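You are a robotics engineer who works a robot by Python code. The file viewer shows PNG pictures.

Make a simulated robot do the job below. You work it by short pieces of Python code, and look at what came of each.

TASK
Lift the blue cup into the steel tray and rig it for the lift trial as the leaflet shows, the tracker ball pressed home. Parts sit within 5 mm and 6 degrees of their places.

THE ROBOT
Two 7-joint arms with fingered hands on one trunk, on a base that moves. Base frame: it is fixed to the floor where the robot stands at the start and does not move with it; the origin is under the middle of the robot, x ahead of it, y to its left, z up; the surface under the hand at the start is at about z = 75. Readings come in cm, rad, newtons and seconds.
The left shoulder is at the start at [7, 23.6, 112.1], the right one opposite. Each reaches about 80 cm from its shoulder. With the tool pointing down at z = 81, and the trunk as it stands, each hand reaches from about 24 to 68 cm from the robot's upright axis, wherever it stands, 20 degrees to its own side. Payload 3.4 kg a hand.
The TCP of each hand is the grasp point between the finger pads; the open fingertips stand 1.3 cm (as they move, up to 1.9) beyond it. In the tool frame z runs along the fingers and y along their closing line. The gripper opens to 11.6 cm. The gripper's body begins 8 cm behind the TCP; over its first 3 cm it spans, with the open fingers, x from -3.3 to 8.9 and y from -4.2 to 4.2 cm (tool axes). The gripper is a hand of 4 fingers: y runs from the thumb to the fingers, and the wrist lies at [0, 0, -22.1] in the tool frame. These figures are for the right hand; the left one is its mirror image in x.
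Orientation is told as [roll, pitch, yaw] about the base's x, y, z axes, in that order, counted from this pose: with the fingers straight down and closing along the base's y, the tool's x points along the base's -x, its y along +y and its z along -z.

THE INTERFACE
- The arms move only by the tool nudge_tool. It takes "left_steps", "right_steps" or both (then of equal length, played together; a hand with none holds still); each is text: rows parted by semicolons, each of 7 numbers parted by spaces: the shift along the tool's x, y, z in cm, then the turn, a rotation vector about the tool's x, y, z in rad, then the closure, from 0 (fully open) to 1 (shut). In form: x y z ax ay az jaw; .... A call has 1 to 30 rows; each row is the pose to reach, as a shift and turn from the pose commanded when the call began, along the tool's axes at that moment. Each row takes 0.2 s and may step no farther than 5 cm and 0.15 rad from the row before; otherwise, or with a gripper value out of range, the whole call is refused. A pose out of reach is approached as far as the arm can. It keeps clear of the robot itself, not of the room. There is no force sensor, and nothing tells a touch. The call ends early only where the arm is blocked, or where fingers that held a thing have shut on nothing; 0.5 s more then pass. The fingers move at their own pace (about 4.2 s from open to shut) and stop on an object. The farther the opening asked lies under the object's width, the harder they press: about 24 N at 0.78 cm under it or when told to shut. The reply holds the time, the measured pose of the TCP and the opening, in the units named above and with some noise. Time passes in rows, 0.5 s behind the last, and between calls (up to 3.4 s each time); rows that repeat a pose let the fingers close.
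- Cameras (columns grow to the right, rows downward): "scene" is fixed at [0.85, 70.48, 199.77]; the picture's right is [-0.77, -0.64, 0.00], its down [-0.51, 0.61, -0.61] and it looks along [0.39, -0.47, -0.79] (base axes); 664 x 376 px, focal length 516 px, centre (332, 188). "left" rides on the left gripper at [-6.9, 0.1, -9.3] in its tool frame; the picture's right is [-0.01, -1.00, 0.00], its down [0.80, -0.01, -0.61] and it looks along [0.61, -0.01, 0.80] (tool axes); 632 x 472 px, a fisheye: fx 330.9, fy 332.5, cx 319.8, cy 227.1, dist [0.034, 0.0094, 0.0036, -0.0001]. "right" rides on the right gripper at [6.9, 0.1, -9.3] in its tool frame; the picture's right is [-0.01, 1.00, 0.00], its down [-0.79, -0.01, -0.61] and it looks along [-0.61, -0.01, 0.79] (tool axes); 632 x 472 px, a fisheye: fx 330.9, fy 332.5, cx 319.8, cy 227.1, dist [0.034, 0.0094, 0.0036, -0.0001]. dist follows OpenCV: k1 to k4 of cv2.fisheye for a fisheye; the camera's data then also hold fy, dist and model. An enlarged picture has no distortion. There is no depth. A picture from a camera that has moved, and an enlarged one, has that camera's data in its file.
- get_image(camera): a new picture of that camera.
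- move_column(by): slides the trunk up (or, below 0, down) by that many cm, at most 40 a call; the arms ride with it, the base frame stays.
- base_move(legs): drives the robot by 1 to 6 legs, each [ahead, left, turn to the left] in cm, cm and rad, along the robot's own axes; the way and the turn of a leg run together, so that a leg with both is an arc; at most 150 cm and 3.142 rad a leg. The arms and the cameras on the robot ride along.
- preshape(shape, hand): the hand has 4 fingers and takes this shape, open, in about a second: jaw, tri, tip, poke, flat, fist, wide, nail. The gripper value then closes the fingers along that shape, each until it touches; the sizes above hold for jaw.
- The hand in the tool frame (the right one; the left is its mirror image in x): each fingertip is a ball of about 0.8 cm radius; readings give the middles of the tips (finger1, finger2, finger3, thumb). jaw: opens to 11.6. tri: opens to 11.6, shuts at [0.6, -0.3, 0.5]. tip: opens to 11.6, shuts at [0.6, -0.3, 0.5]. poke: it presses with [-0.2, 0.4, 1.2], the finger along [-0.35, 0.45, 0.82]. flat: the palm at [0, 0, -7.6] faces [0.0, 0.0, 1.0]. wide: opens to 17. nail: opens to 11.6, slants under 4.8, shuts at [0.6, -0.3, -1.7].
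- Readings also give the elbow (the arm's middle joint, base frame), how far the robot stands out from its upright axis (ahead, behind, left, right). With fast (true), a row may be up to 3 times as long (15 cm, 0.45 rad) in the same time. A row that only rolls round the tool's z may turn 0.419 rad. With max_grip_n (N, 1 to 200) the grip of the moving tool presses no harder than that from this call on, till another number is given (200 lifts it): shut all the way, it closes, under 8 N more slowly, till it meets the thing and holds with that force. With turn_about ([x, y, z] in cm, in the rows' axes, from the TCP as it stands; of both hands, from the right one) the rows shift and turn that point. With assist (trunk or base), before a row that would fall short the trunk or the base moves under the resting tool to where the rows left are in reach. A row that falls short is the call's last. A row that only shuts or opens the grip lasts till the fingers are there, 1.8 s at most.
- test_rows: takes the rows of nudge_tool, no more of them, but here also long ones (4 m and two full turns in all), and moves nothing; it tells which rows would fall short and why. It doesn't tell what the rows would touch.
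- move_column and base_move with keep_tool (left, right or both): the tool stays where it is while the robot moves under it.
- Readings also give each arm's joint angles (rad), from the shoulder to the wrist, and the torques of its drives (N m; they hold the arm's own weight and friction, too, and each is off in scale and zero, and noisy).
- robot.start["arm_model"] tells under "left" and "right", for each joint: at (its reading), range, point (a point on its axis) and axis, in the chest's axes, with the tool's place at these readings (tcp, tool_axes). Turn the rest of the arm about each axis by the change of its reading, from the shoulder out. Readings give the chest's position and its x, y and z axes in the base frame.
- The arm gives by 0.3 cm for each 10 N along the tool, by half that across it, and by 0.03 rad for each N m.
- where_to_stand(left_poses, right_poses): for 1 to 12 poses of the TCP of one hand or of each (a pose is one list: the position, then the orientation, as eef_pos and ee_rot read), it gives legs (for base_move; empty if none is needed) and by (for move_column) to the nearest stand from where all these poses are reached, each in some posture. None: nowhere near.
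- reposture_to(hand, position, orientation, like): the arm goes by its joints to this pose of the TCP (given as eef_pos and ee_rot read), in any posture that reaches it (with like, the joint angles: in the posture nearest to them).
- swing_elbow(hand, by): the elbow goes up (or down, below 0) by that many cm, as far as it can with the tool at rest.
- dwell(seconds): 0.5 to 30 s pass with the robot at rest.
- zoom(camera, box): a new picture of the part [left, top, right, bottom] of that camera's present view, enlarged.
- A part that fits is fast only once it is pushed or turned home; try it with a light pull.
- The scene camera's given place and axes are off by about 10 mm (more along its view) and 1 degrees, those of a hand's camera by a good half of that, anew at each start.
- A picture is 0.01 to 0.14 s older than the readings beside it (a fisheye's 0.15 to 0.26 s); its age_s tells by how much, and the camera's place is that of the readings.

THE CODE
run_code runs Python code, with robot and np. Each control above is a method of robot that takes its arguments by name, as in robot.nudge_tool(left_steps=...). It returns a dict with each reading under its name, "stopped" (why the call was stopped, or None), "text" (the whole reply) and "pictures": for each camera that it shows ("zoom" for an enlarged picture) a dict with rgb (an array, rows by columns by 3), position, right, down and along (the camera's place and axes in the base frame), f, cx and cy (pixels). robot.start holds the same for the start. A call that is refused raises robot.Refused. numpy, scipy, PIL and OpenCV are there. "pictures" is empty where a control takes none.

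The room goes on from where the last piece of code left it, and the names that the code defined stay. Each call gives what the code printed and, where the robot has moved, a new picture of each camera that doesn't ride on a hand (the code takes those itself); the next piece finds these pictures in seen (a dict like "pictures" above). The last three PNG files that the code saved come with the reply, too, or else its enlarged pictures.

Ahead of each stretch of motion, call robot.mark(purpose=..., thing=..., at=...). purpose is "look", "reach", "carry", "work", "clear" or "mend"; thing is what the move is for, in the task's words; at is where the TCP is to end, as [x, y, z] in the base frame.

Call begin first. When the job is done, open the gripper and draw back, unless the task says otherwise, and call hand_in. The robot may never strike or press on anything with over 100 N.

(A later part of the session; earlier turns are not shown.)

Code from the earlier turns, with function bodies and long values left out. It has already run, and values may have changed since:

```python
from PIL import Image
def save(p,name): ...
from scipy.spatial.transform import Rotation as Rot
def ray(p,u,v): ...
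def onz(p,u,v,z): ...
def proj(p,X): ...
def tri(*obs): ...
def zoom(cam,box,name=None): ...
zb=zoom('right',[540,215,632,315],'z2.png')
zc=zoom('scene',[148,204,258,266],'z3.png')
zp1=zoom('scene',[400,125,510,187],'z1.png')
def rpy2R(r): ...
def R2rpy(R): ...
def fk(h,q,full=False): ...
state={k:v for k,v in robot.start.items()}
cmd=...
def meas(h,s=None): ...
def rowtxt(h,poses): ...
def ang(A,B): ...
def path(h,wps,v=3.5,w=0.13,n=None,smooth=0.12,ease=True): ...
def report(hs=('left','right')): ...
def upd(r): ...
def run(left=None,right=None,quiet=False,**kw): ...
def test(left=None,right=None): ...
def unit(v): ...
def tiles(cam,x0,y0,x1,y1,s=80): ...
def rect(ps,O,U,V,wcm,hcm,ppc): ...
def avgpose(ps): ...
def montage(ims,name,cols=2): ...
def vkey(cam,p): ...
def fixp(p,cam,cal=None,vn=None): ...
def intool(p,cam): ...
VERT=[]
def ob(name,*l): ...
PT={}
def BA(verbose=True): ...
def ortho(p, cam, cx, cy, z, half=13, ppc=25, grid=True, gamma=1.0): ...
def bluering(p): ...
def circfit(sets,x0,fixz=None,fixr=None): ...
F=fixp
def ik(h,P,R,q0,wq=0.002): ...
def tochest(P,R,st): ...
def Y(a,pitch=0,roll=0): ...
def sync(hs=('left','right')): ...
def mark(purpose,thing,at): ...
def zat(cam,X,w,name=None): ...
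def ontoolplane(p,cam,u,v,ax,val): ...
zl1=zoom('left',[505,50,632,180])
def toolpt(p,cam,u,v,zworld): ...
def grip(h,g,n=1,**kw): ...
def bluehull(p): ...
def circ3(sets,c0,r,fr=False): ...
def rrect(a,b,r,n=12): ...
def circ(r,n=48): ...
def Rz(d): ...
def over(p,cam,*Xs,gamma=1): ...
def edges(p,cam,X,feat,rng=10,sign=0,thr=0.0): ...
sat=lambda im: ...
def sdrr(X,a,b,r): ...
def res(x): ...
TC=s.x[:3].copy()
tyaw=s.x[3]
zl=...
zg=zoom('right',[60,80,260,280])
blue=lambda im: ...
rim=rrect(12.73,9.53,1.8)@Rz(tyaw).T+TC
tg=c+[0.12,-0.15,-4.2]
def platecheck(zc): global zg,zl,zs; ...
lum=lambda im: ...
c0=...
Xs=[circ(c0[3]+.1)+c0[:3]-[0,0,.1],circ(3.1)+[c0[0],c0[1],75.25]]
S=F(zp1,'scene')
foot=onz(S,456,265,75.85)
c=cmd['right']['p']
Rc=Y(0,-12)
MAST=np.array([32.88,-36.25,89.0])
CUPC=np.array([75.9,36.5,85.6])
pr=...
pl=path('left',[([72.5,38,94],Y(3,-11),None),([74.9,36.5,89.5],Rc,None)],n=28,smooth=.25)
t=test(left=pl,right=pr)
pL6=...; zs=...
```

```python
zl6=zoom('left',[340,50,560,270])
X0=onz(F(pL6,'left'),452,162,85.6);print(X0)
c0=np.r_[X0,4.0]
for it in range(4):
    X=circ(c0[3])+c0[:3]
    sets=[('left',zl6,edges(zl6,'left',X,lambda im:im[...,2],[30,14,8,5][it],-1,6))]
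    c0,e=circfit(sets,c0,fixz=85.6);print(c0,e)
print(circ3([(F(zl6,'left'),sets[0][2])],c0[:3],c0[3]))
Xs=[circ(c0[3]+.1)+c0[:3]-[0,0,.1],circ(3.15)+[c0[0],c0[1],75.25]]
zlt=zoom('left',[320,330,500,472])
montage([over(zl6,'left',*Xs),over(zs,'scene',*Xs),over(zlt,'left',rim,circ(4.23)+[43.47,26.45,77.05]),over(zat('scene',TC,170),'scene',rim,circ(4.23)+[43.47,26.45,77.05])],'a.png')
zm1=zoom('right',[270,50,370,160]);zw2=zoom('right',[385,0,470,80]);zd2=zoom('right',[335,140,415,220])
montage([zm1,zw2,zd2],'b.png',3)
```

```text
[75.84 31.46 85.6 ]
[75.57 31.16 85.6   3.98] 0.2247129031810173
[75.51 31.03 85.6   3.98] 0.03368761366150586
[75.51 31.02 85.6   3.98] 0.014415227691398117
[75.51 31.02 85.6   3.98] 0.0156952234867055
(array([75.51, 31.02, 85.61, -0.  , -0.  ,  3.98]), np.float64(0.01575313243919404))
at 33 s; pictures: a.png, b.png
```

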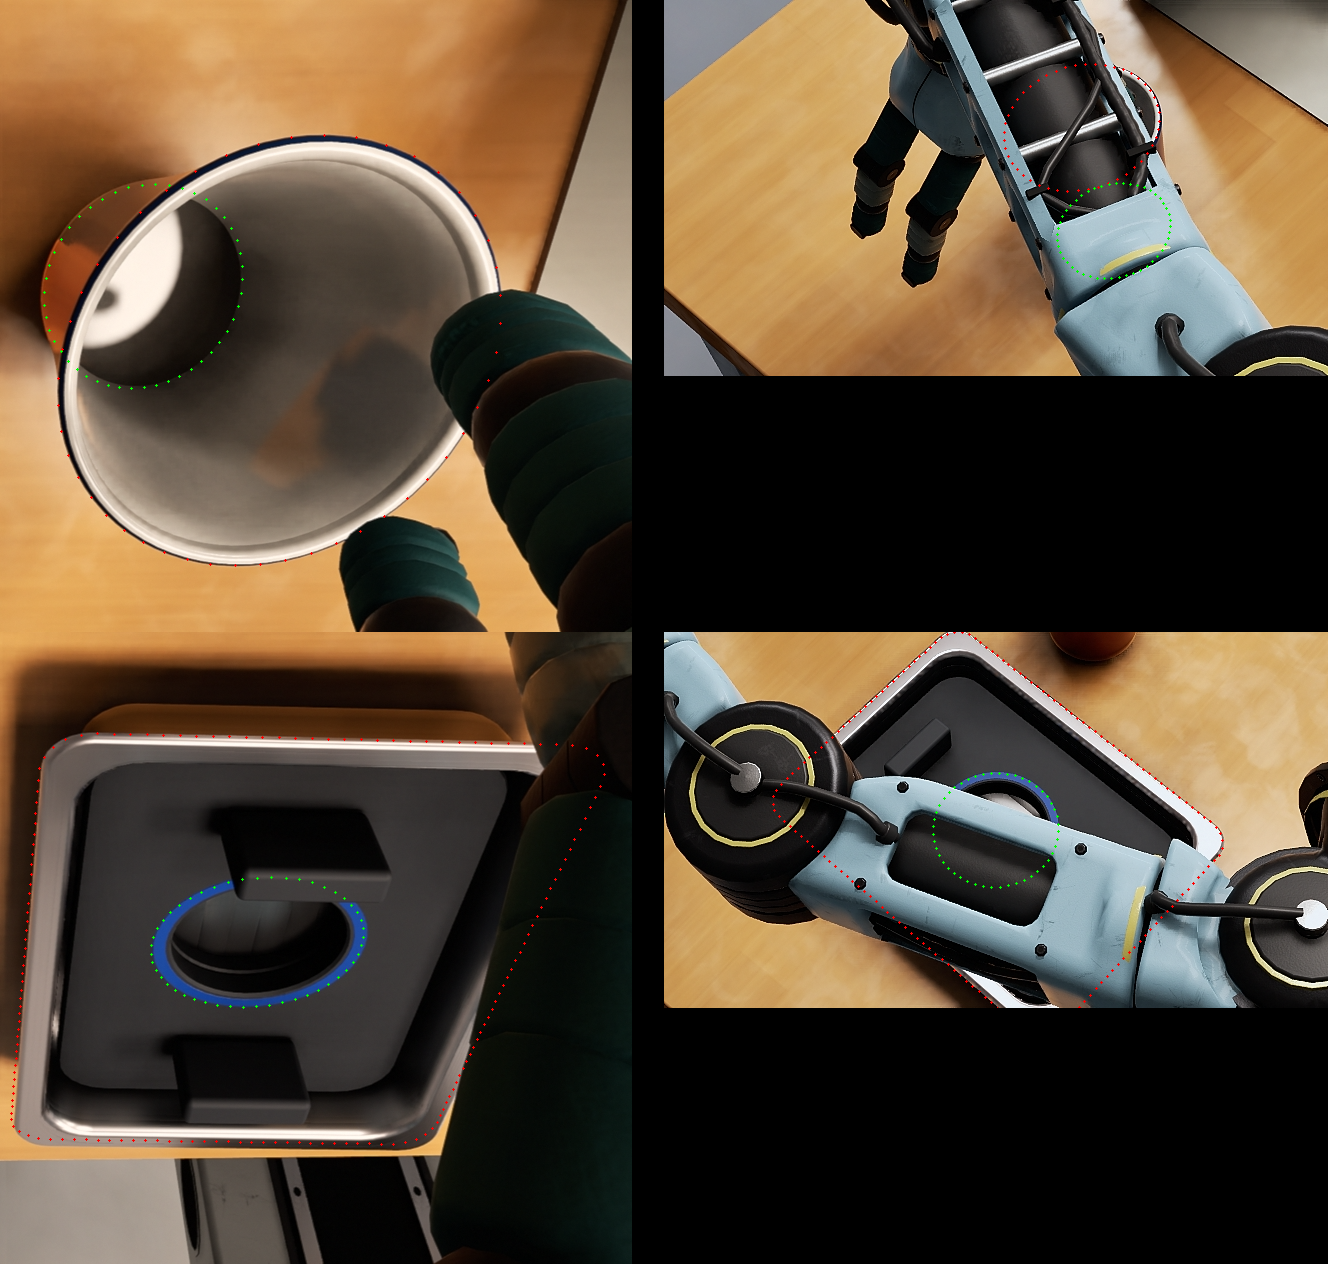

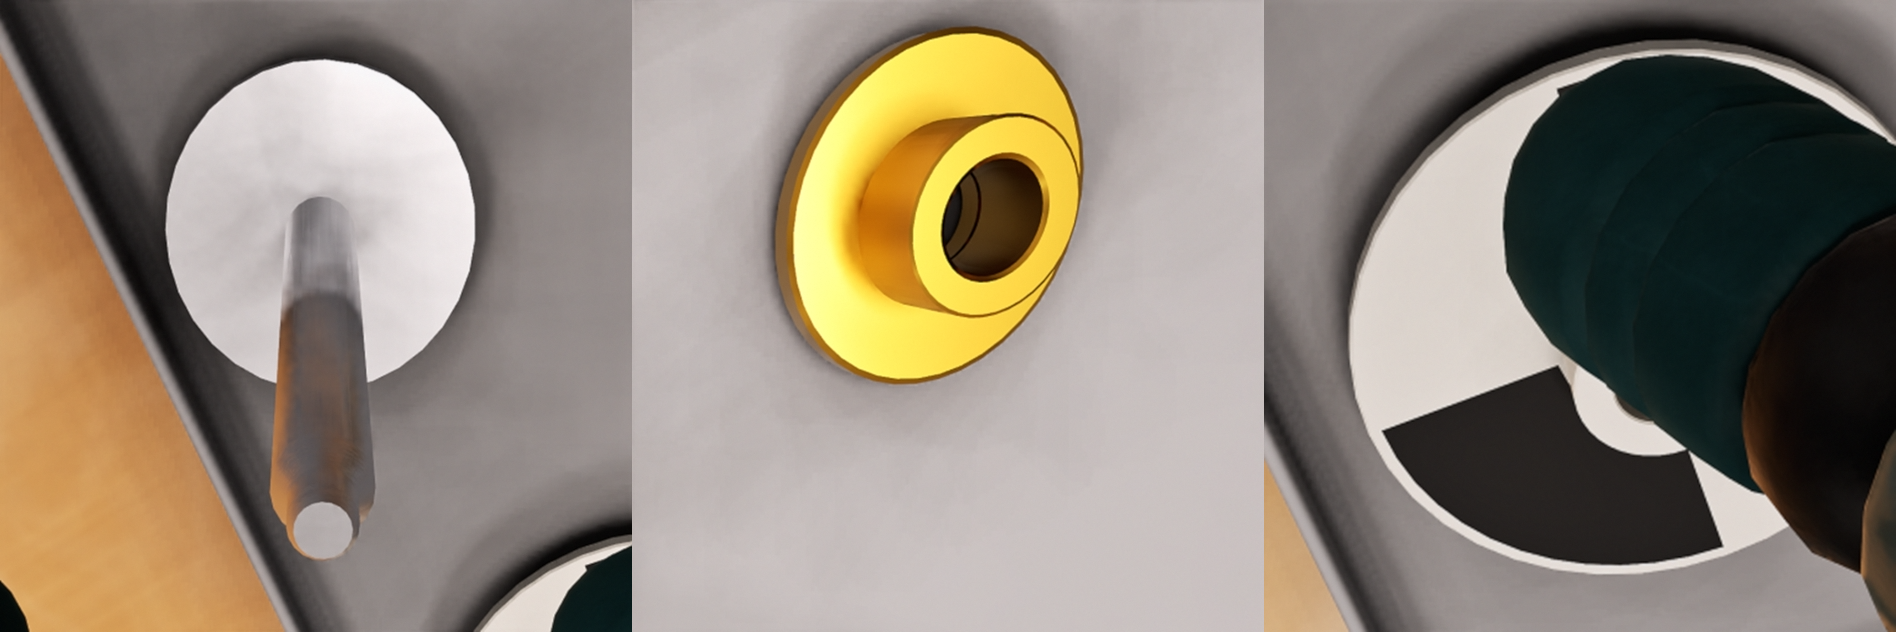

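```python
ob('mtip',('right',zm1,323,530,2),('scene',zp1,514.6,92.2));ob('mfoot',('right',zm1,320.5,230,4),('scene',zp1,455.7,264.3))
ob('w2',('right',zw2,363,218,3));ob('dD',('right',zd2,118,431,2));ob('dC',('right',zd2,459,546,2))
VERT.append(('mtip','mfoot',0.03))
BA(False);print({k:PT[k] for k in('w1','w2','ball','hub','mtip','mfoot','tabA')})
def cuprim(guess,tool=False):
    p=zat('left',guess,300);c0=np.r_[guess,3.98]
    for it in range(4):
        uv=edges(p,'left',circ(c0[3],72)+c0[:3],lambda im:im[...,2],[24,14,8,5][it],-1,6)
        x,e=circ3([(F(p,'left'),uv)],c0[:3],3.98);c0[:3]=x[:3]
    return x,e,p,uv
CUPC=np.array([75.51,31.02,85.6]);eL=np.array([-0.1,0.05,-0.1])
mark('reach','blue cup',CUPC+[0,0,-1.7])
run(left=path('left',[(CUPC+[-0.3,0.6,3.5]-eL,None,0.03),(CUPC+[-0.1,0,2.4]-eL,None,0.05)],v=1.6,smooth=.3))
x,e,p,uv=cuprim(CUPC);print(x[:3],np.degrees(x[3:5]),e)
if np.linalg.norm(x[:2]-CUPC[:2])<0.4 and e<0.15:
    err=meas('left')[0]-cmd['left']['p']
    run(left=path('left',[(np.r_[x[:2],83.9]+[0.1,0,0]-err,None,0.15)],v=1.3),quiet=True)
    grip('left',0.55,2,max_grip_n=12);print(state['left_fingertips'])
    x,e,p,uv=cuprim(CUPC);print(x[:3],np.degrees(x[3:5]),e)
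montage([robot.get_image(camera='left')['pictures']['left'],zat('scene',CUPC,130)],'a.png')
```

```text
{'w1': array([ 33.  , -10.84,  78.95]), 'w2': array([ 31.88, -24.97,  78.97]), 'ball': array([ 30.75, -15.58,  77.62]), 'hub': array([ 44.33, -34.99,  78.01]), 'mtip': array([ 32.82, -36.  ,  89.16]), 'mfoot': array([ 32.83, -36.  ,  76.16]), 'tabA': array([101.85,  49.69,  75.14])}
t 34.2 stopped None base [7.97, 12.36, 0.003] chest [8.22, 12.04, 111.81]
left pos [75.59 31.02 87.95] rot [-0.002, -0.207, 0.002] err [ 0.08  0.05 -0.15] angerr 0.004 w 11.08
   q [1.447, 0.293, -1.342, 0.728, 1.264, -1.417, 1.993] tq [15.66, 0.75, 4.27, 1.23, -0.03, 0.22, 0.03] elbow [41.73, 41.01, 109.23]
[75.36 31.02 85.55] [0.21 0.02] 0.004031258625137804
t 37.1 stopped None base [7.96, 12.36, 0.003] chest [8.23, 12.03, 111.78]
left pos [75.4  30.94 83.9 ] rot [-0.002, -0.207, 0.002] err [ 0.02 -0.03 -0.15] angerr 0.004 w 6.31
   q [1.401, 0.284, -1.407, 0.705, 1.293, -1.328, 1.997] tq [16.58, -0.01, 4.15, 0.71, -0.17, 0.16, 0.03] elbow [41.74, 40.76, 107.88]
[[-1.85, 4.19, 0.57], [1.87, 4.27, 0.5], [1.93, -3.97, 0.42], [-1.9, -3.76, 0.35]]
[75.45 31.07 85.66] [0.01 0.3 ] 0.012447549167898992
at 37 s; pictures: scene, a.png
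```

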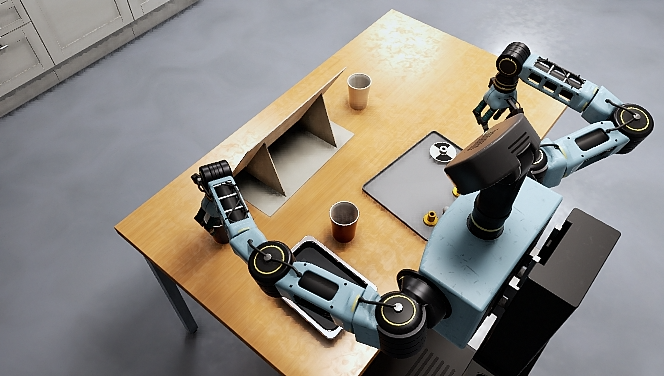

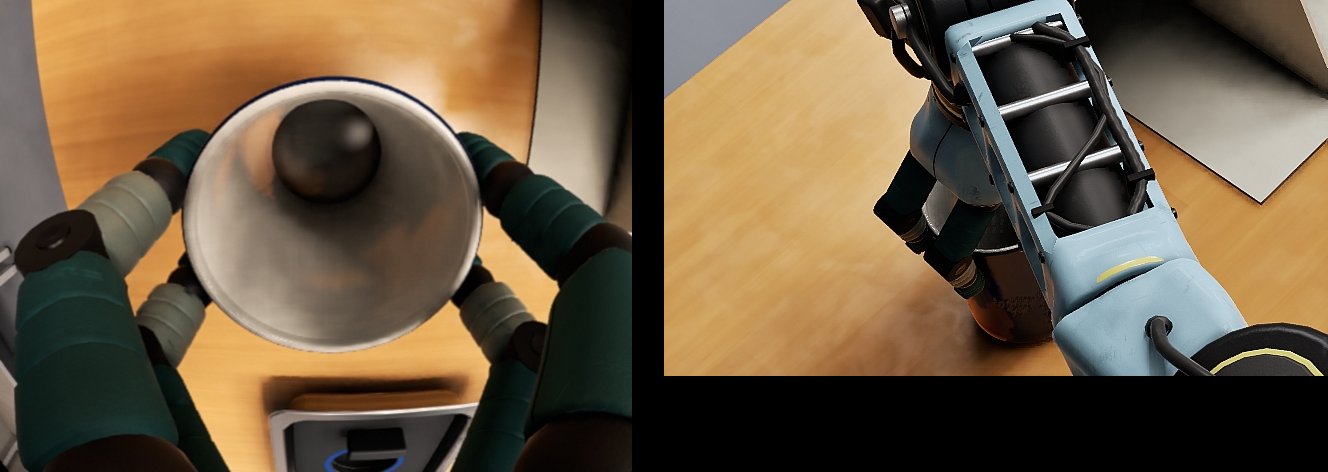

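```python
P,R=meas('left');cup_t=R.T@(np.array([75.43,31.04,85.6])-P);print(cup_t)
HOLE=np.array([43.47,26.45,77.05]);Rc2=Y(45,-12)
tgt=np.r_[HOLE[:2],85.6+3.5]-Rc2@cup_t-eL;c=cmd['left']['p']
pl=path('left',[(c+[-0.5,0,7],None,None,2),([60,29,92.3],Y(20,-12),None),(tgt+[0.3,0,4.7],Rc2,None),(tgt,None,None,1.6)],v=3,smooth=.16)
print(len(pl));t=test(left=pl)
if 'every row' in t['text']:
    mark('carry','blue cup',tgt);run(left=pl)
    x,e,p,uv=cuprim(np.r_[HOLE[:2],89.1]);print(x[:3],np.degrees(x[3:5]),e)
    n=unit([x[3],x[4],1]);bot=x[:3]-10.45*n;print('bottom',bot)
    zs=zat('scene',HOLE+[0,0,5],120);pL7=robot.get_image(camera='left')['pictures']['left']
    Xs=[circ(4.05)+x[:3],circ(3.2)+bot,circ(4.23)+HOLE]
    montage([over(pL7,'left',*Xs,gamma=.7),over(zs,'scene',*Xs,gamma=.7),over(p,'left',*Xs,gamma=.7)],'a.png')
```

```text
[-0.38  0.1  -1.66]
18
left hand would fall short: row 11, 12, 13, 14, 15, 16, 17, 18 (row 11: joint 6, 7 at its end (1 is at the shoulder); short by 1.7 cm and 0.052 rad; another posture of the arm reaches the last pose; with assist the robot looks for a place from which the rows are in reach)
left fingertips at the last pose, as now bent (base frame): [[42.0, 30.6, 87.4], [39.4, 28.0, 86.6], [45.1, 22.3, 86.6], [47.7, 25.0, 87.5]]
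at 37 s; pictures: scene
```

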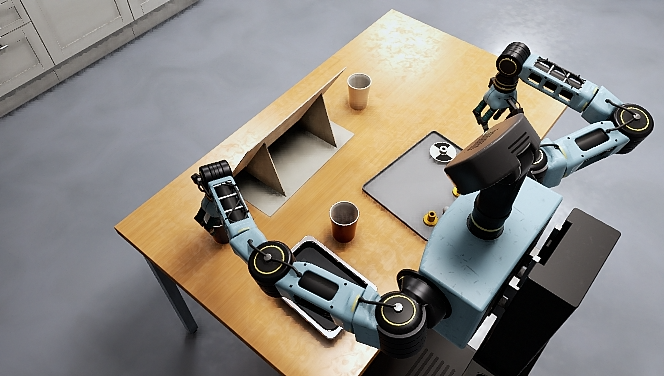

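```python
ql=np.array(state['left_joint angles']);qr=np.array(state['right_joint angles'])
st=[7.95,12.05,0,121.8]
for yw in (-20,0,10):
    q=ql
    for P in ([60,29,93],[43.5,26.5,92],[43.5,26.5,84]):
        q,e=ik('left',*tochest(P,Y(yw,-12),st),q)
    print(yw,q,round(e,2))
for yw,pt,d in ((30,30,15),(45,30,15),(55,30,15),(45,40,14),(60,40,14),(70,40,14)):
    P=np.r_[HOLE[:2],90]+d*np.array([np.cos(np.radians(yw)),np.sin(np.radians(yw)),0])
    q,e=ik('left',*tochest(P,Y(yw,pt),st),[1.3,1.0,-1.3,1.4,1.4,-1.7,2.6]);pts=fk('left',q,True)[2]+[8.25,12.05,121.8]
    print('obs',yw,pt,q,round(e,2),'elbow',pts[3],'wrist',pts[5])
for n,P,yw in (('mast',[32.8,-36,87],-30),('mast',[33,-35,100],-30),('mid',[42,-10,101],-30),('top',[43.5,26.5,101],-30),('top',[43.5,26.5,83],-30),('ball',[30.8,-15.6,78],-30),('ball',[30.8,-15.6,82],-30),('w1',[33,-10.8,78.5],-30),('w1',[33,-10.8,83],-30),('w2',[31.9,-25,78.5],-30)):
    qr,e=ik('right',*tochest(P,Y(yw),st),qr);print(n,qr,round(e,2))
```

```text
-20 [ 1.05  0.96 -1.64  2.25  0.84 -1.27  2.62] 0.0
0 [ 1.03  0.91 -1.63  2.24  0.8  -1.38  3.  ] 0.0
10 [ 0.56  0.82 -1.15  2.23  0.63 -1.62  2.97] 0.0
obs 30 30 [ 1.16  0.61 -1.26  1.05  1.67 -1.78  2.53] 0.0 elbow [ 37.33  48.93 113.17] wrist [ 66.04  39.49 109.18]
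obs 45 30 [ 1.09  0.85 -1.24  1.29  1.77 -1.65  2.76] 0.0 elbow [ 33.22  54.31 113.5 ] wrist [ 61.9   44.89 109.18]
obs 55 30 [ 1.06  1.01 -1.25  1.46  1.84 -1.54  2.9 ] 0.0 elbow [ 29.95  57.37 114.44] wrist [ 58.42  47.81 109.18]
obs 45 40 [ 1.06  0.78 -1.2   1.13  1.87 -1.75  2.67] 0.0 elbow [ 34.12  52.83 112.38] wrist [ 63.43  46.41 106.96]
obs 60 40 [ 0.99  1.05 -1.23  1.41  2.01 -1.53  2.86] 0.0 elbow [ 28.77  57.98 113.99] wrist [ 57.58  50.9  106.96]
obs 70 40 [ 0.98  1.24 -1.3   1.59  2.09 -1.35  2.96] 0.0 elbow [ 25.    60.48 116.05] wrist [ 53.12  52.98 106.96]
mast [ 1.3   2.01 -1.82  2.14  1.39 -1.09 -0.88] 0.0
mast [ 1.41  2.15 -1.45  2.28  1.62 -1.5  -0.92] 0.0
mid [ 1.5   1.22 -1.45  2.37  1.6  -1.63  0.1 ] 0.0
top [ 1.55 -0.18 -1.52  1.41  1.55 -1.62  0.55] 0.0
top [ 1.23 -0.23 -1.78  1.23  1.3  -1.35  0.47] 0.0
ball [ 1.09  1.42 -2.05  2.37  0.75 -1.03  0.17] 0.0
ball [ 1.15  1.52 -2.    2.49  0.83 -1.12  0.1 ] 0.0
w1 [ 1.09  1.21 -1.97  2.34  0.79 -1.14  0.3 ] 0.0
w1 [ 1.17  1.3  -1.92  2.47  0.89 -1.23  0.26] 0.0
w2 [ 1.09  1.68 -1.97  2.25  0.97 -0.89 -0.27] 0.0
at 37 s; pictures: none, as the robot has not moved
```

```python
Rc2=Y(-20,-12);tgt=np.r_[HOLE[:2],85.6+3.5]-Rc2@cup_t
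mark('carry','blue cup',tgt)
upd(robot.move_column(by=11))
for h in cmd: cmd[h]['p']=cmd[h]['p']+[0,0,11]
report()
pl=path('left',[(tgt+[0.3,0,5],Rc2,None),(tgt,None,None,1.6)],v=3,smooth=.2)
print(len(pl));t=test(left=pl)
if 'every row' in t['text'] and state['left_grip_width']>5.9:
    run(left=pl)
    x,e,p,uv=cuprim(np.r_[HOLE[:2],89.1]);print(x[:3],np.degrees(x[3:5]),e)
    n=unit([x[3],x[4],1]);bot=x[:3]-10.45*n;print('bottom',bot)
    zs=zat('scene',HOLE+[0,0,5],120);pL7=robot.get_image(camera='left')['pictures']['left']
    Xs=[circ(4.05)+x[:3],circ(3.2)+bot,circ(4.23)+HOLE]
    montage([over(pL7,'left',*Xs,gamma=.7),over(zs,'scene',*Xs,gamma=.7),over(p,'left',*Xs,gamma=.7)],'a.png')
```

```text
t 39.1 stopped None base [7.96, 12.36, 0.003] chest [8.25, 11.95, 122.98]
left pos [75.42 30.98 94.96] rot [-0.002, -0.207, 0.002] err [ 0.04  0.01 -0.09] angerr 0.004 w 6.31
   q [1.395, 0.284, -1.396, 0.707, 1.283, -1.328, 1.997] tq [17.78, 0.16, 4.68, 1.13, -0.08, 0.17, 0.06] elbow [41.63, 40.69, 118.8]
right pos [ 32.84 -36.39 107.  ] rot [-0.003, 0.002, -0.519] err [-0.04 -0.14 -0.  ] angerr 0.006 w 3.62
   q [1.501, 2.147, -1.307, 2.215, 1.726, -1.712, -0.97] tq [0.45, 0.49, 5.22, -0.79, 0.09, -0.07, 0.06] elbow [2.57, -35.87, 124.75]
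15
every row is in reach
left fingertips at the last pose, as now bent (base frame): [[46.7, 29.5, 87.2], [43.2, 30.8, 86.4], [40.4, 23.2, 86.4], [43.9, 22.0, 87.3]]
t 42.6 stopped None base [7.97, 12.36, 0.003] chest [8.11, 12.04, 123.01]
left pos [43.41 26.38 87.32] rot [0.003, -0.212, -0.348] err [-0.    0.01 -0.08] angerr 0.004 w 6.31
   q [1.086, 0.979, -1.613, 2.313, 0.881, -1.326, 2.632] tq [8.17, 2.27, 5.34, 2.22, -0.26, 0.2, -0.02] elbow [30.5, 56.8, 114.46]
[43.35 26.42 88.9 ] [-0.84  0.3 ] 0.01148824823050728
bottom [43.5  26.36 78.45]
at 43 s; pictures: scene, a.png
```

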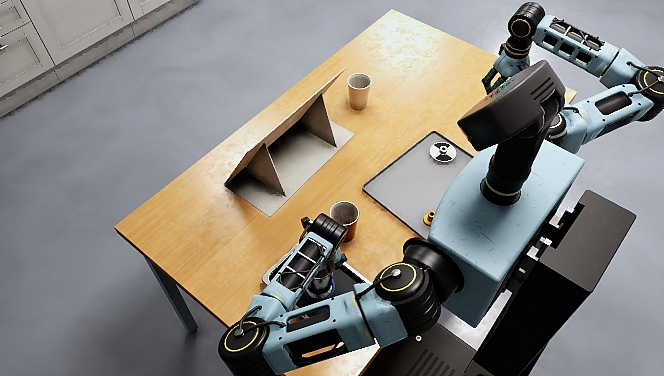

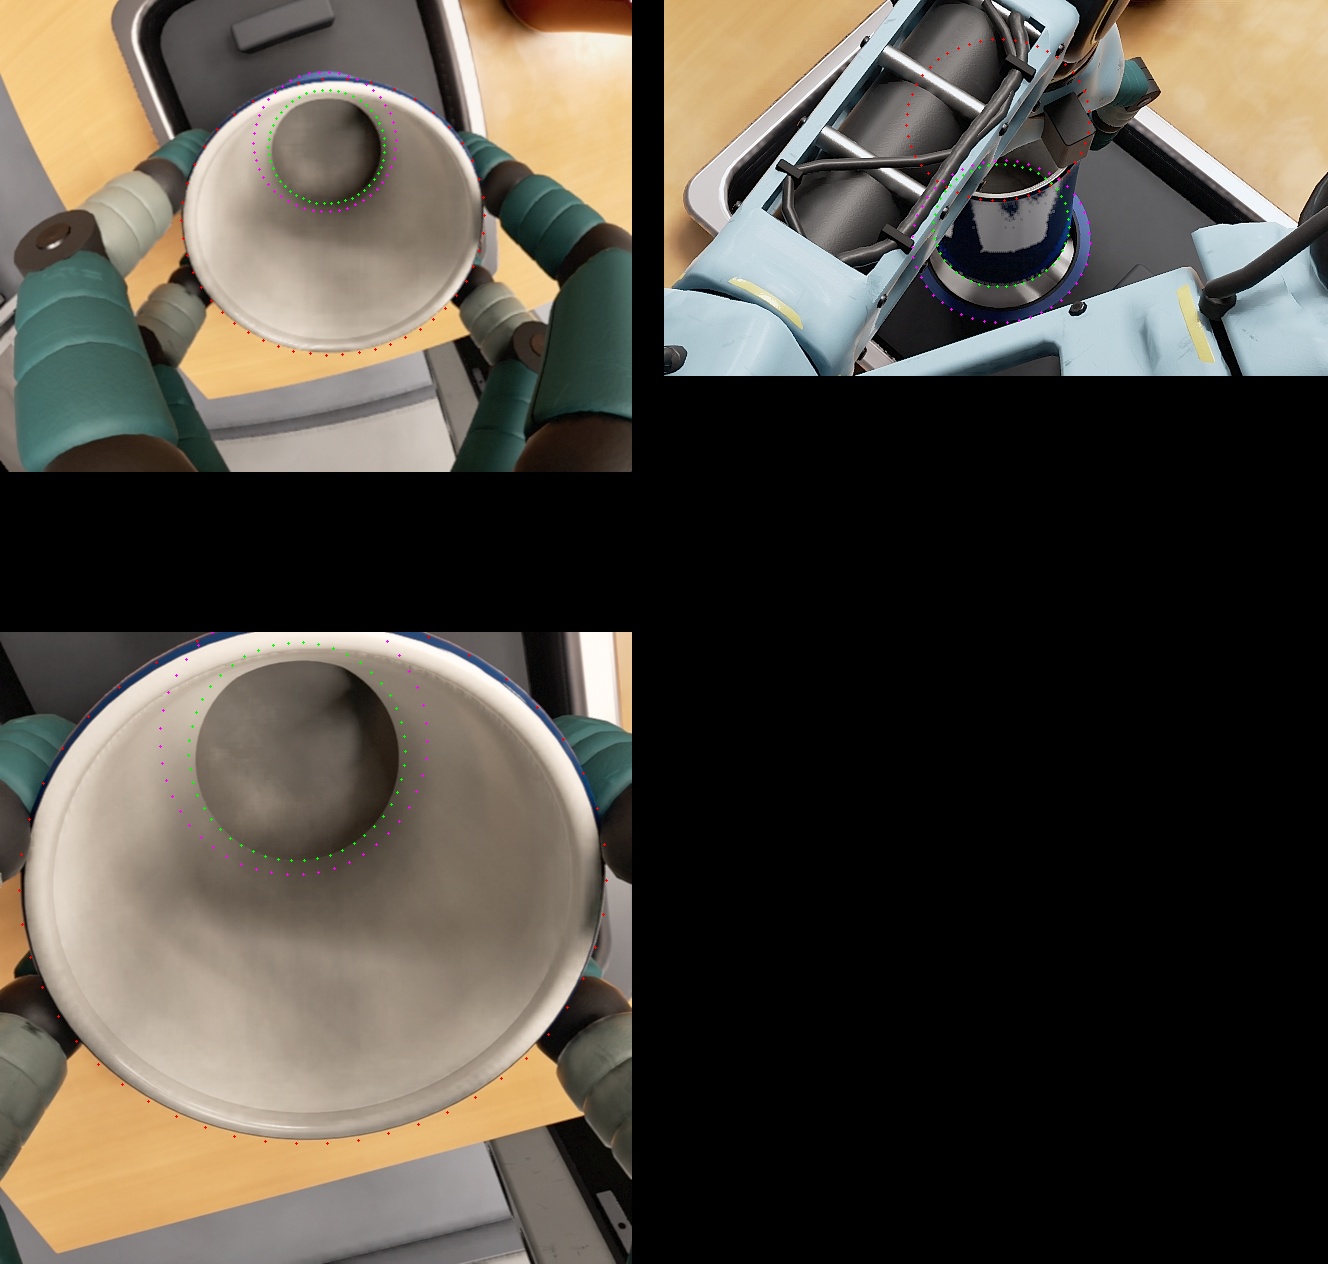

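```python
c=cmd['left']['p'];tg=c+[0.08,0.07,-3.3];Rn=Rot.from_rotvec([0.003,0.01,0]).as_matrix()@Rc2
mark('carry','blue cup',tg)
run(left=path('left',[(c+[0.08,0.07,-1],Rn,None),(tg,None,None)],v=0.6));print(state['left_fingertips'])
x,e,p,uv=cuprim(np.r_[HOLE[:2],85.7]);print(x[:3],np.degrees(x[3:5]),e)
P,R=meas('left');print(R.T@(x[:3]-P),cup_t)
zs=zat('scene',HOLE+[0,0,5],120);pL8=robot.get_image(camera='left')['pictures']['left']
Xs=[circ(4.05)+x[:3],circ(4.23)+HOLE,rim]
montage([over(pL8,'left',*Xs,gamma=.7),over(zs,'scene',*Xs,gamma=.7)],'a.png')
```

```text
t 44.6 stopped None base [7.97, 12.36, 0.003] chest [8.08, 11.95, 122.92]
left pos [43.55 26.39 84.33] rot [0.001, -0.202, -0.348] err [ 0.06 -0.05  0.23] angerr 0.004 w 6.27
   q [1.059, 0.944, -1.672, 2.234, 0.827, -1.264, 2.632] tq [5.99, 1.72, 2.8, 2.11, 0.44, 0.19, 0.03] elbow [30.94, 56.21, 113.6]
[[-1.85, 4.19, 0.57], [1.87, 4.27, 0.5], [1.93, -3.97, 0.42], [-1.9, -3.76, 0.35]]
[43.59 26.48 86.  ] [-0.19 -0.16] 0.014633509910883665
[-0.34  0.1  -1.63] [-0.38  0.1  -1.66]
at 45 s; pictures: scene, a.png
```

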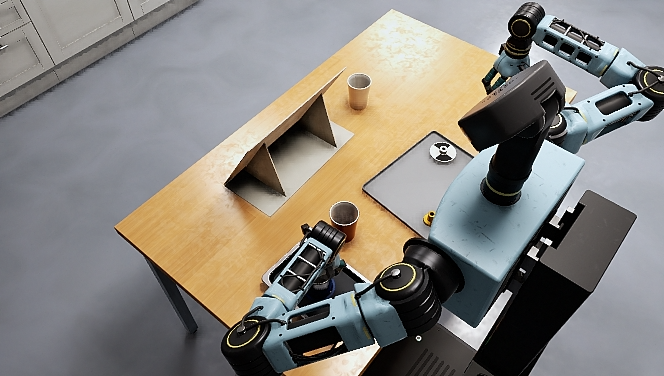

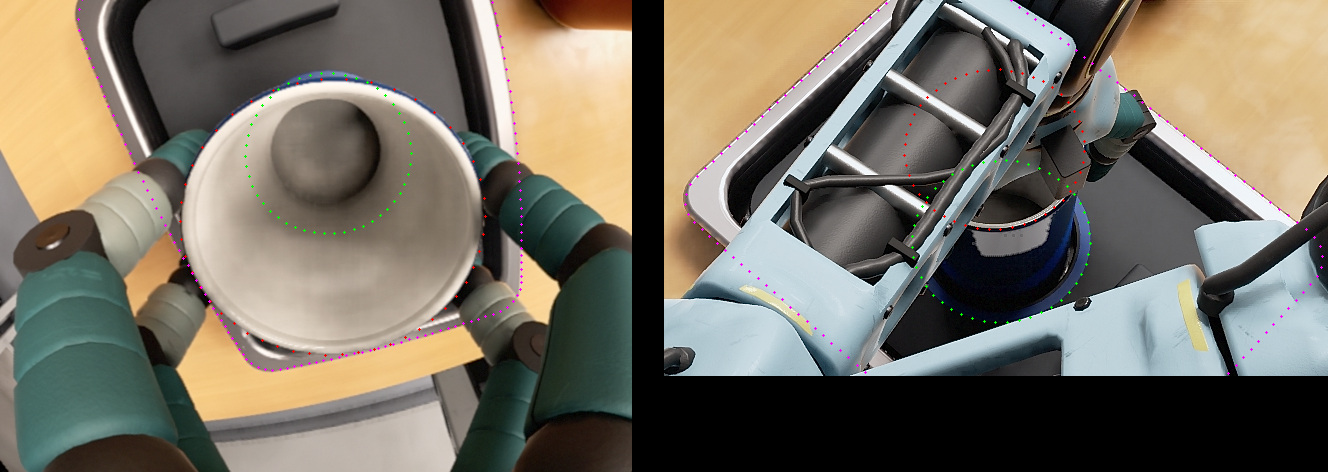

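```python
c=cmd['left']['p']
OBSP=np.r_[HOLE[:2],90]+16*np.array([np.cos(np.radians(48)),np.sin(np.radians(48)),0])
mark('clear','blue cup',OBSP)
grip('left',0.2,1,quiet=True)
pl=path('left',[(c+[0,0,6.5],Y(-20,-9),0.1,2),([50,31,93],Y(8,12),0.0),(OBSP,Y(48,38),0.0)],w=0.12,smooth=.18)
print(len(pl));t=test(left=pl)
if 'every row' in t['text']:
    run(left=pl)
    MAST=PT['mtip'].copy();mark('reach','mast',MAST+[0,0,3.5])
    upd(robot.preshape(shape='tri',hand='right'));cmd['right']['g']=0;print(state['right_fingertips'],state['right_grip_width'])
    Rr=Y(-40);tri_c=np.array([0.6,-0.3,0.5])
    run(right=path('right',[(MAST+[0,0,3]-Rr@tri_c,Rr,0.7)],n=11));print(state['right_fingertips'])
    pL9=robot.get_image(camera='left')['pictures']['left'];pR9=robot.get_image(camera='right')['pictures']['right']
    montage([pL9,pR9,zat('scene',HOLE+[0,0,4],140),zat('scene',MAST+[0,0,4],110)],'a.png')
```

```text
17
every row is in reach
left fingertips at the last pose, as now bent (base frame): [[50.9, 42.8, 88.3], [48.9, 40.6, 90.7], [57.0, 33.3, 90.7], [59.1, 35.5, 88.4]]
t 49.6 stopped None base [7.97, 12.36, 0.003] chest [8.21, 12.05, 122.92]
left pos [54.27 38.49 90.06] rot [-0.004, 0.664, 0.834] err [0.09 0.15 0.06] angerr 0.003 w 11.42
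   q [1.115, 0.819, -1.311, 1.101, 1.92, -1.674, 2.641] tq [11.72, 3.38, 5.15, 1.07, 0.39, -0.2, 0.07] elbow [33.98, 53.82, 114.45]
[[1.97, 6.55, 0.51], [-1.89, 6.47, 0.62], [-2.03, -6.48, 0.62], [1.86, -6.51, 0.5]] 11.58
t 53.3 stopped None base [7.96, 12.36, 0.003] chest [8.21, 12.04, 122.95]
right pos [ 33.45 -36.21  92.76] rot [-0.005, -0.001, -0.699] err [-0.03 -0.06  0.1 ] angerr 0.005 w 3.24
   q [1.356, 2.073, -1.709, 2.189, 1.459, -1.246, -0.744] tq [0.37, 2.09, 5.42, 0.45, -0.03, -0.04, 0.01] elbow [4.44, -37.1, 124.73]
[[1.89, 1.87, 0.3], [-1.96, 2.02, 0.36], [-1.88, -1.86, 0.23], [1.82, -2.35, 0.48]]
at 53 s; pictures: scene, a.png
```

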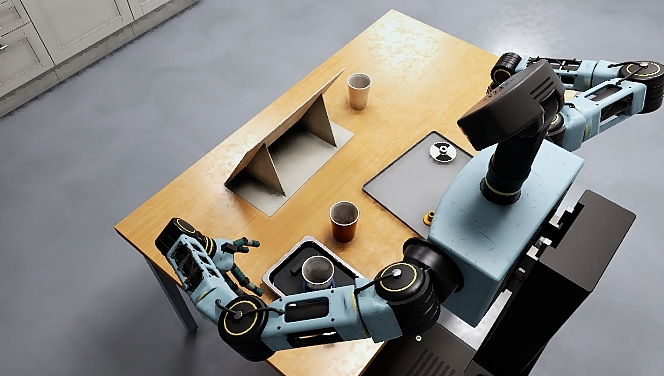

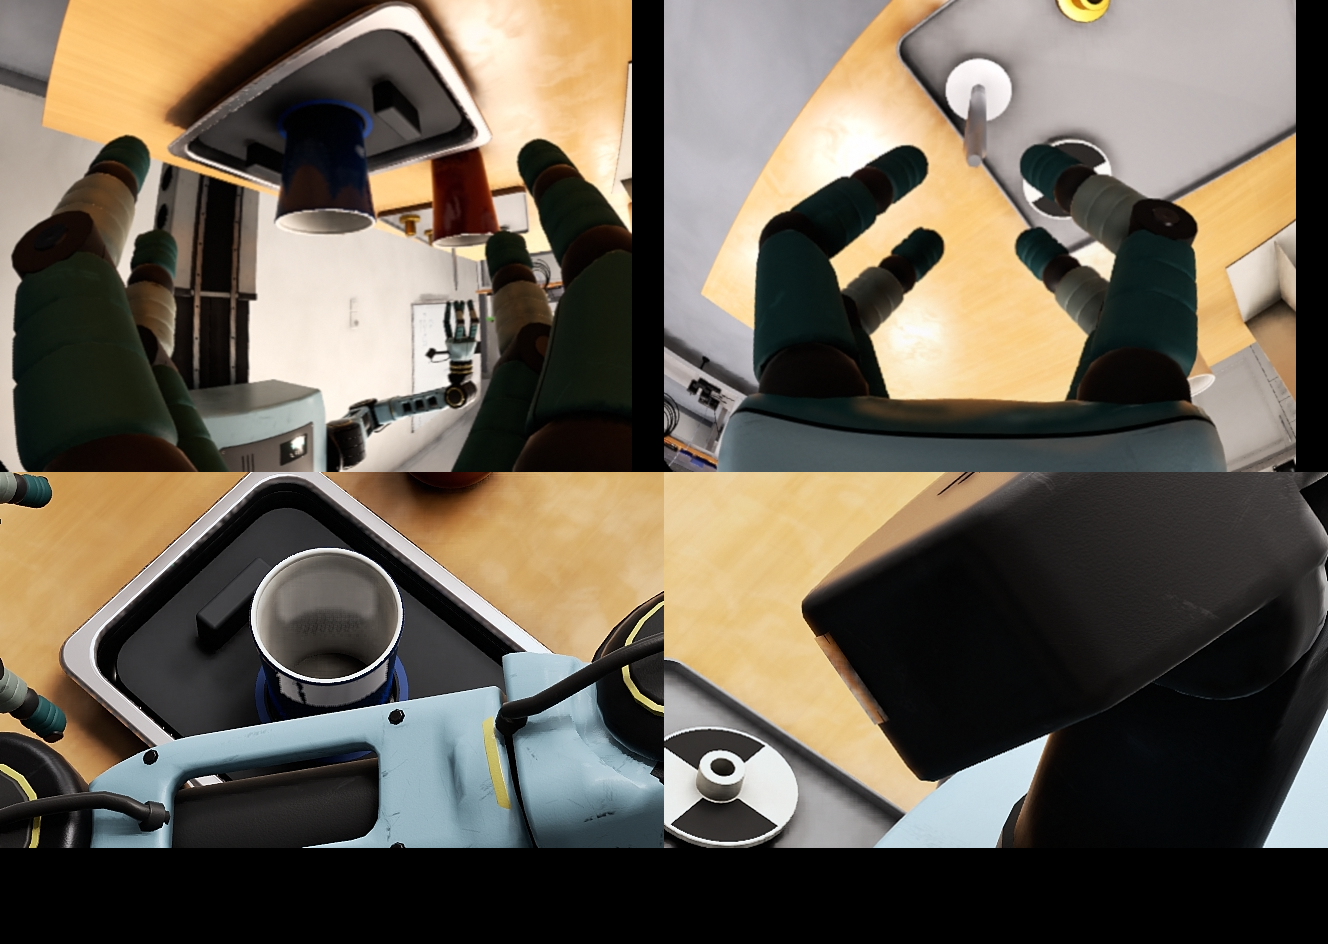

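```python
zm2=zoom('right',[255,50,375,175]);zf=zoom('right',[205,90,425,290]);zlc=zat('left',HOLE+[0,0,7],170);zsc=zat('scene',HOLE+[0,0,8],110)
c0=np.r_[43.55,26.45,85.95,3.98]
for it in range(3):
    X=circ(c0[3])+c0[:3]
    sets=[(c,p,edges(p,c,X,lambda im:im[...,2],[12,8,5][it],-1,6)) for c,p in(('scene',zsc),('left',zlc))]
    c0,e=circfit(sets,c0,fixr=3.98);print(c0,e)
print('scene only',circfit(sets[:1],c0,fixz=85.9),'left only',circfit(sets[1:],c0,fixr=3.98))
tp=np.array(state['right_fingertips'])
montage([over(zm2,'right',circ(.3,12)+PT['mtip'],circ(2.65)+PT['mfoot']),over(intool(zf,'right'),'right',*[circ(.8,16)+t for t in tp]),over(zlc,'left',circ(3.98)+c0[:3]),over(zsc,'scene',circ(3.98)+c0[:3],circ(4.23)+HOLE)],'a.png')
```

```text
[43.54 26.49 85.82  3.98] 0.09507306888983047
[43.54 26.49 85.83  3.98] 0.09437001418975326
[43.54 26.49 85.83  3.98] 0.09249937068356914
scene only (array([43.59, 26.42, 85.9 ,  4.  ]), np.float64(0.008025783810893293)) left only (array([43.5 , 26.64, 85.84,  3.98]), np.float64(0.02079949799859311))
at 53 s; pictures: a.png
```

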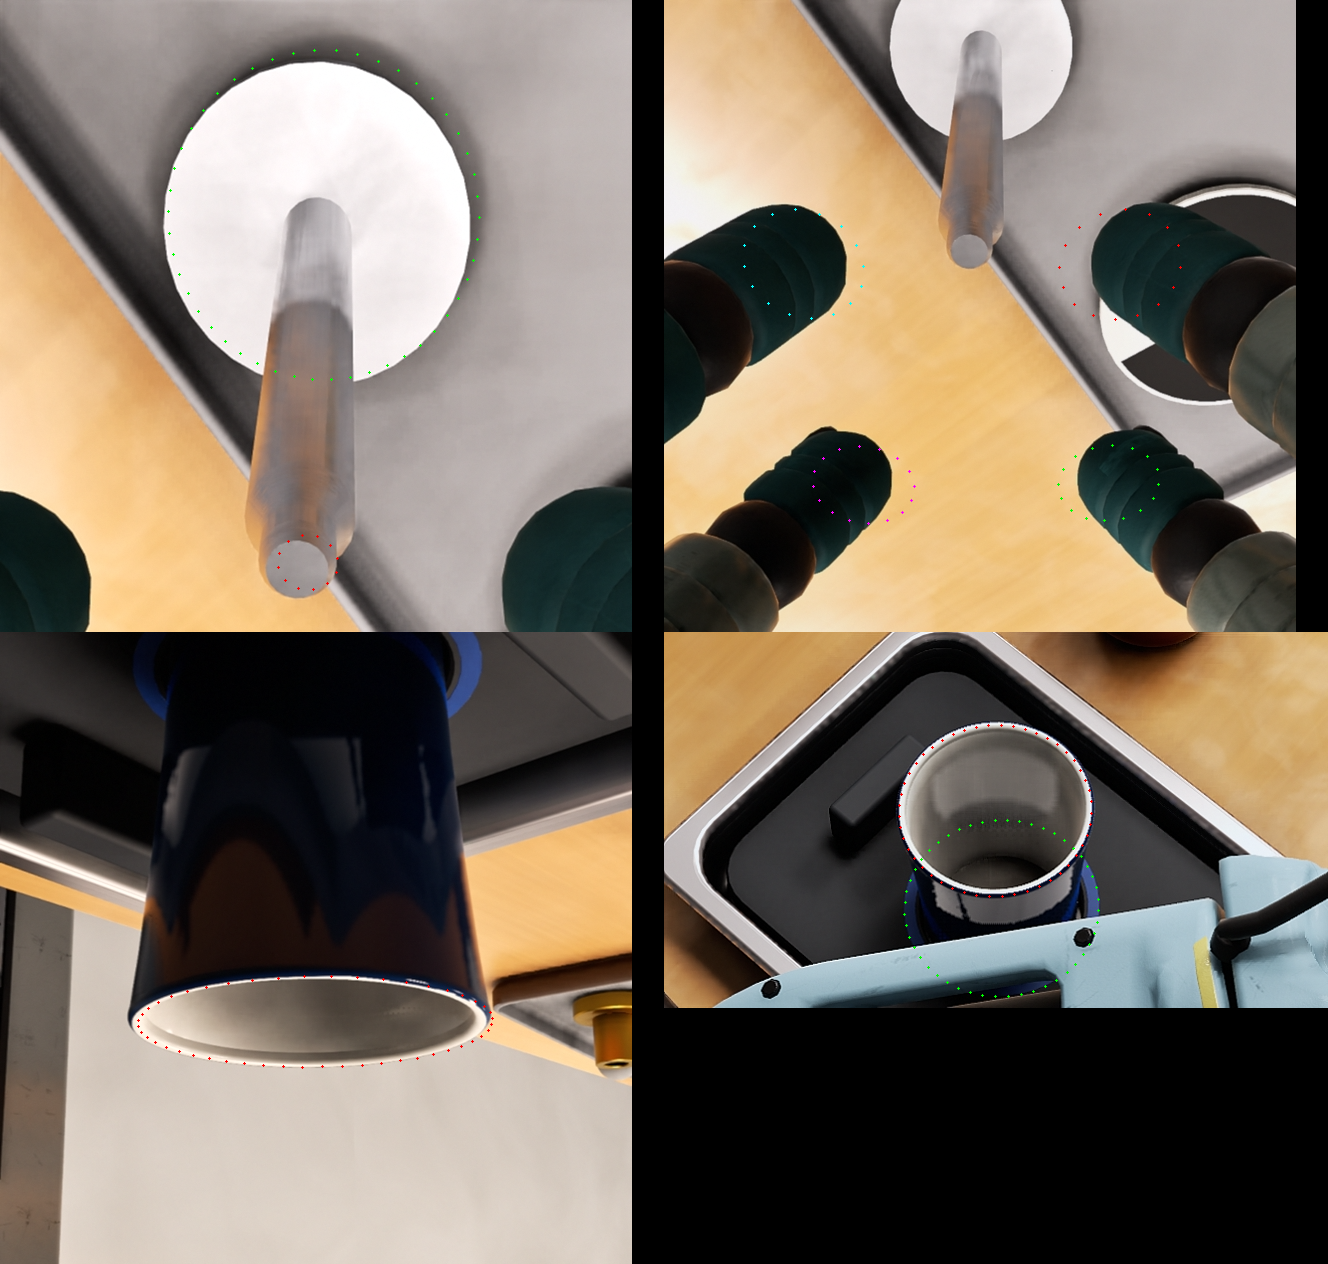

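```python
RIMC=np.array([43.55,26.48,85.85])
mt=toolpt(zm2,'right',297,569,89.15);mf=toolpt(zm2,'right',316,231,76.1);print(mt,mf)
R=cmd['right']['R'];c=cmd['right']['p']
d=R@(np.array([mt[0]-1.9,mt[1]+0.1,mt[2]+1.9-0.45]));print(d)
tg=c+d;mark('reach','mast',tg)
run(right=path('right',[(c+d*[1,1,0.4],None,None),(tg,None,None)],v=1.3,smooth=.3))
z1=zoom('right',[205,80,425,300])
print(toolpt(z1,'right',*proj(F(z1,'right'),PT['mtip'])[0],89.15))
grip('right',1.0,3,max_grip_n=14);print(state['right_fingertips'])
z2=zoom('right',[205,80,425,300]);z3=zat('left',MAST,80)
montage([z1,z2,z3['rgb'][::-1,::-1]],'a.png',3)
```

```text
[ 0.5  -0.23  3.61] [ 0.55 -0.23 16.66]
[ 0.99 -1.   -5.06]
t 54.9 stopped None base [7.97, 12.36, 0.003] chest [8.23, 12.03, 122.91]
right pos [ 34.35 -37.2   87.78] rot [-0.005, 0.001, -0.699] err [-0.11 -0.05  0.18] angerr 0.005 w 3.55
   q [1.339, 1.962, -1.84, 2.068, 1.405, -1.105, -0.738] tq [1.06, 1.99, 4.72, 0.62, -0.04, 0.06, 0.0] elbow [6.9, -37.9, 124.1]
[ 1.92  0.14 -1.37]
t 57.1 stopped None base [7.97, 12.36, 0.003] chest [8.22, 12.03, 122.91]
right pos [ 34.37 -37.2   87.78] rot [-0.005, -0.001, -0.699] err [-0.09 -0.05  0.18] angerr 0.005 w 0.64
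   q [1.339, 1.962, -1.84, 2.068, 1.403, -1.105, -0.738] tq [1.82, 2.79, 5.16, 0.64, 0.04, -0.01, 0.01] elbow [7.21, -37.99, 123.84]
[[1.89, 1.44, 0.36], [-1.88, 0.59, 0.21], [-1.94, -0.52, 0.24], [1.88, -0.83, 0.45]]
at 57 s; pictures: scene, a.png
```

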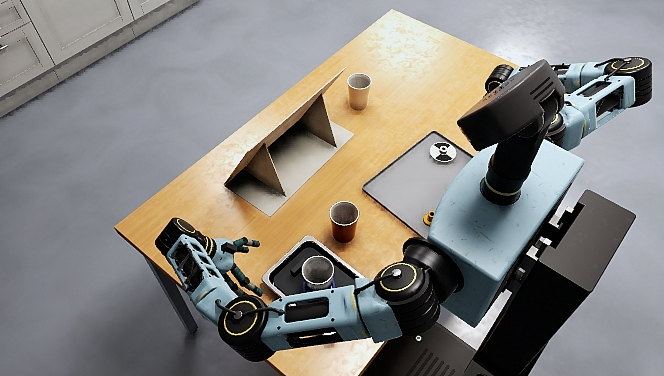

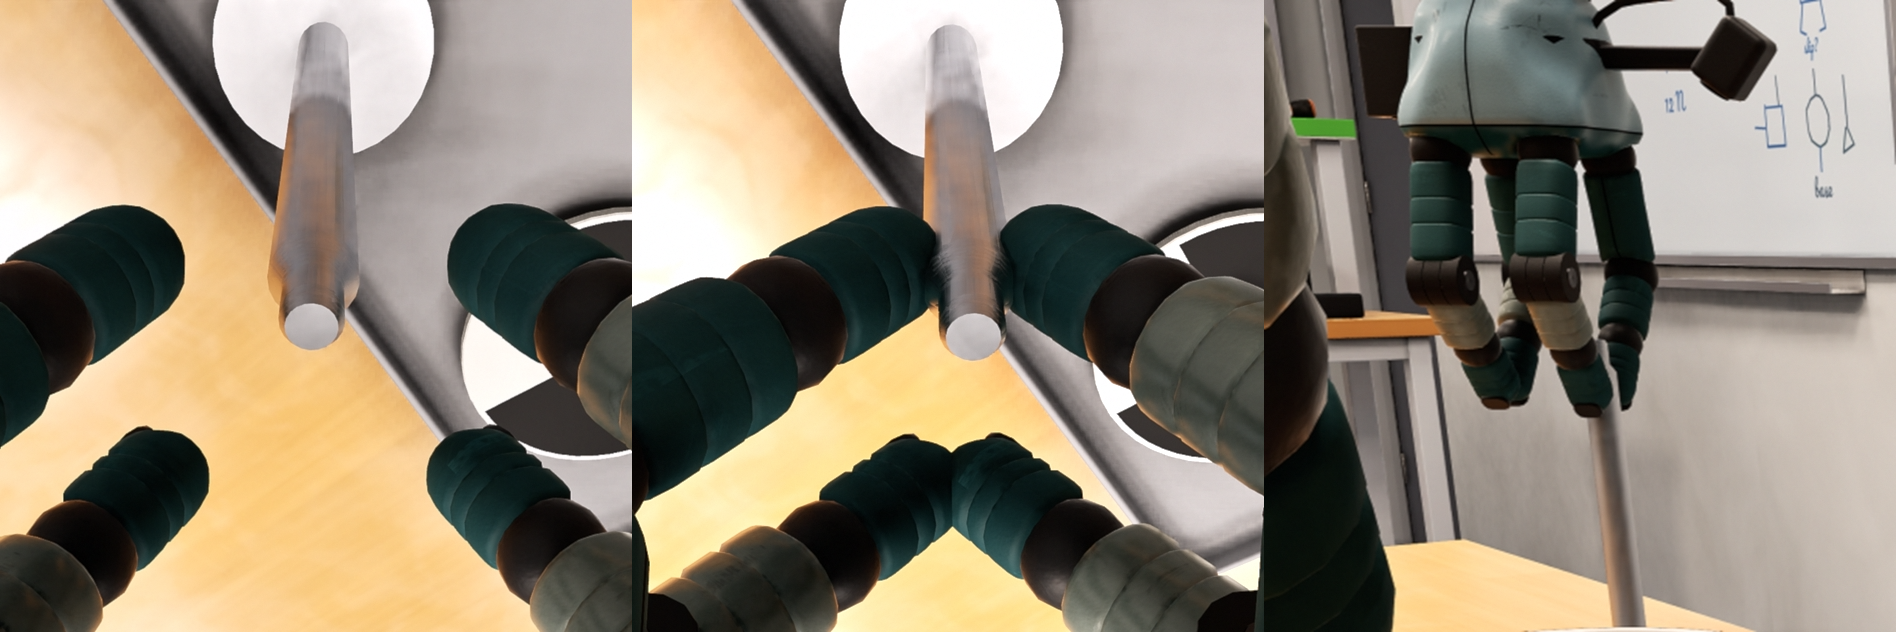

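```python
def footfit(guess=[1.9,0.2,11.65]):
    p=zoom('right',[255,30,385,160]);q=intool(p,'right');c=np.array(guess,float)
    for rg in (28,12,6):
        X=circ(2.62,60)+c;X=X[np.r_[37:60,0:24]]
        uv=edges(q,'right',X,lum,rg,0,3);x,e=circ3([(F(q,'right'),uv)],c,2.62);c=x[:3]
    return x,e,p
c=cmd['right']['p'];R=cmd['right']['R']
tgt=np.r_[RIMC[:2],0]-R@[1.85,0.3,0]+[0,0,c[2]+11.8]
mark('carry','mast',tgt)
x0,e,p0=footfit();print(x0[:3],np.degrees(x0[3:5]),e)
run(right=path('right',[(c+[0,0,4],None,None)],v=1.2))
x,e,p=footfit();print(x[:3],np.degrees(x[3:5]),e)
if abs(x[2]-x0[2])<0.8 and np.linalg.norm(x[:2]-x0[:2])<1 and state['right_grip_width']>0.45:
    pr=path('right',[(c+[1,1,13],None,None,2.2),([42,-10,c[2]+14],None,None),(tgt+[0,-2,2.2],None,None),(tgt,None,None,1.2)],v=3.3,smooth=.16)
    print(len(pr));t=test(right=pr)
    if 'every row' in t['text']: run(right=pr)
montage([p0,p,robot.get_image(camera='right')['pictures']['right'],robot.get_image(camera='left')['pictures']['left']['rgb'][::-1,::-1]],'a.png')
```

```text
[ 1.93 -0.08 11.38] [-0.28 -1.81] 0.0049266967230164795
t 58.5 stopped None base [7.97, 12.36, 0.003] chest [8.22, 12.03, 122.91]
right pos [ 34.47 -37.15  91.6 ] rot [-0.005, -0.001, -0.699] err [ 0.01 -0.   -0.  ] angerr 0.005 w 0.63
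   q [1.353, 2.018, -1.728, 2.122, 1.457, -1.22, -0.756] tq [1.44, 1.65, 5.6, 0.22, 0.08, -0.08, 0.01] elbow [5.59, -37.41, 124.69]
[ 1.96 -0.07 11.39] [ 0.02 -1.87] 0.00426163564588844
26
every row is in reach
right fingertips at the last pose, as now bent (base frame): [[44.0, 27.2, 98.9], [46.4, 24.2, 99.1], [45.7, 23.3, 99.1], [42.6, 25.5, 98.9]]
t 64.9 stopped None base [7.97, 12.36, 0.003] chest [8.36, 12.22, 122.46]
right pos [44.55 24.82 99.35] rot [-0.006, -0.003, -0.699] err [-0.22 -0.24 -0.05] angerr 0.007 w 0.61
   q [1.504, -0.112, -1.538, 1.475, 1.499, -1.609, 0.712] tq [9.99, -0.14, 6.37, 0.42, 0.04, -0.05, 0.0] elbow [42.0, -5.34, 120.89]
at 65 s; pictures: scene, a.png
```

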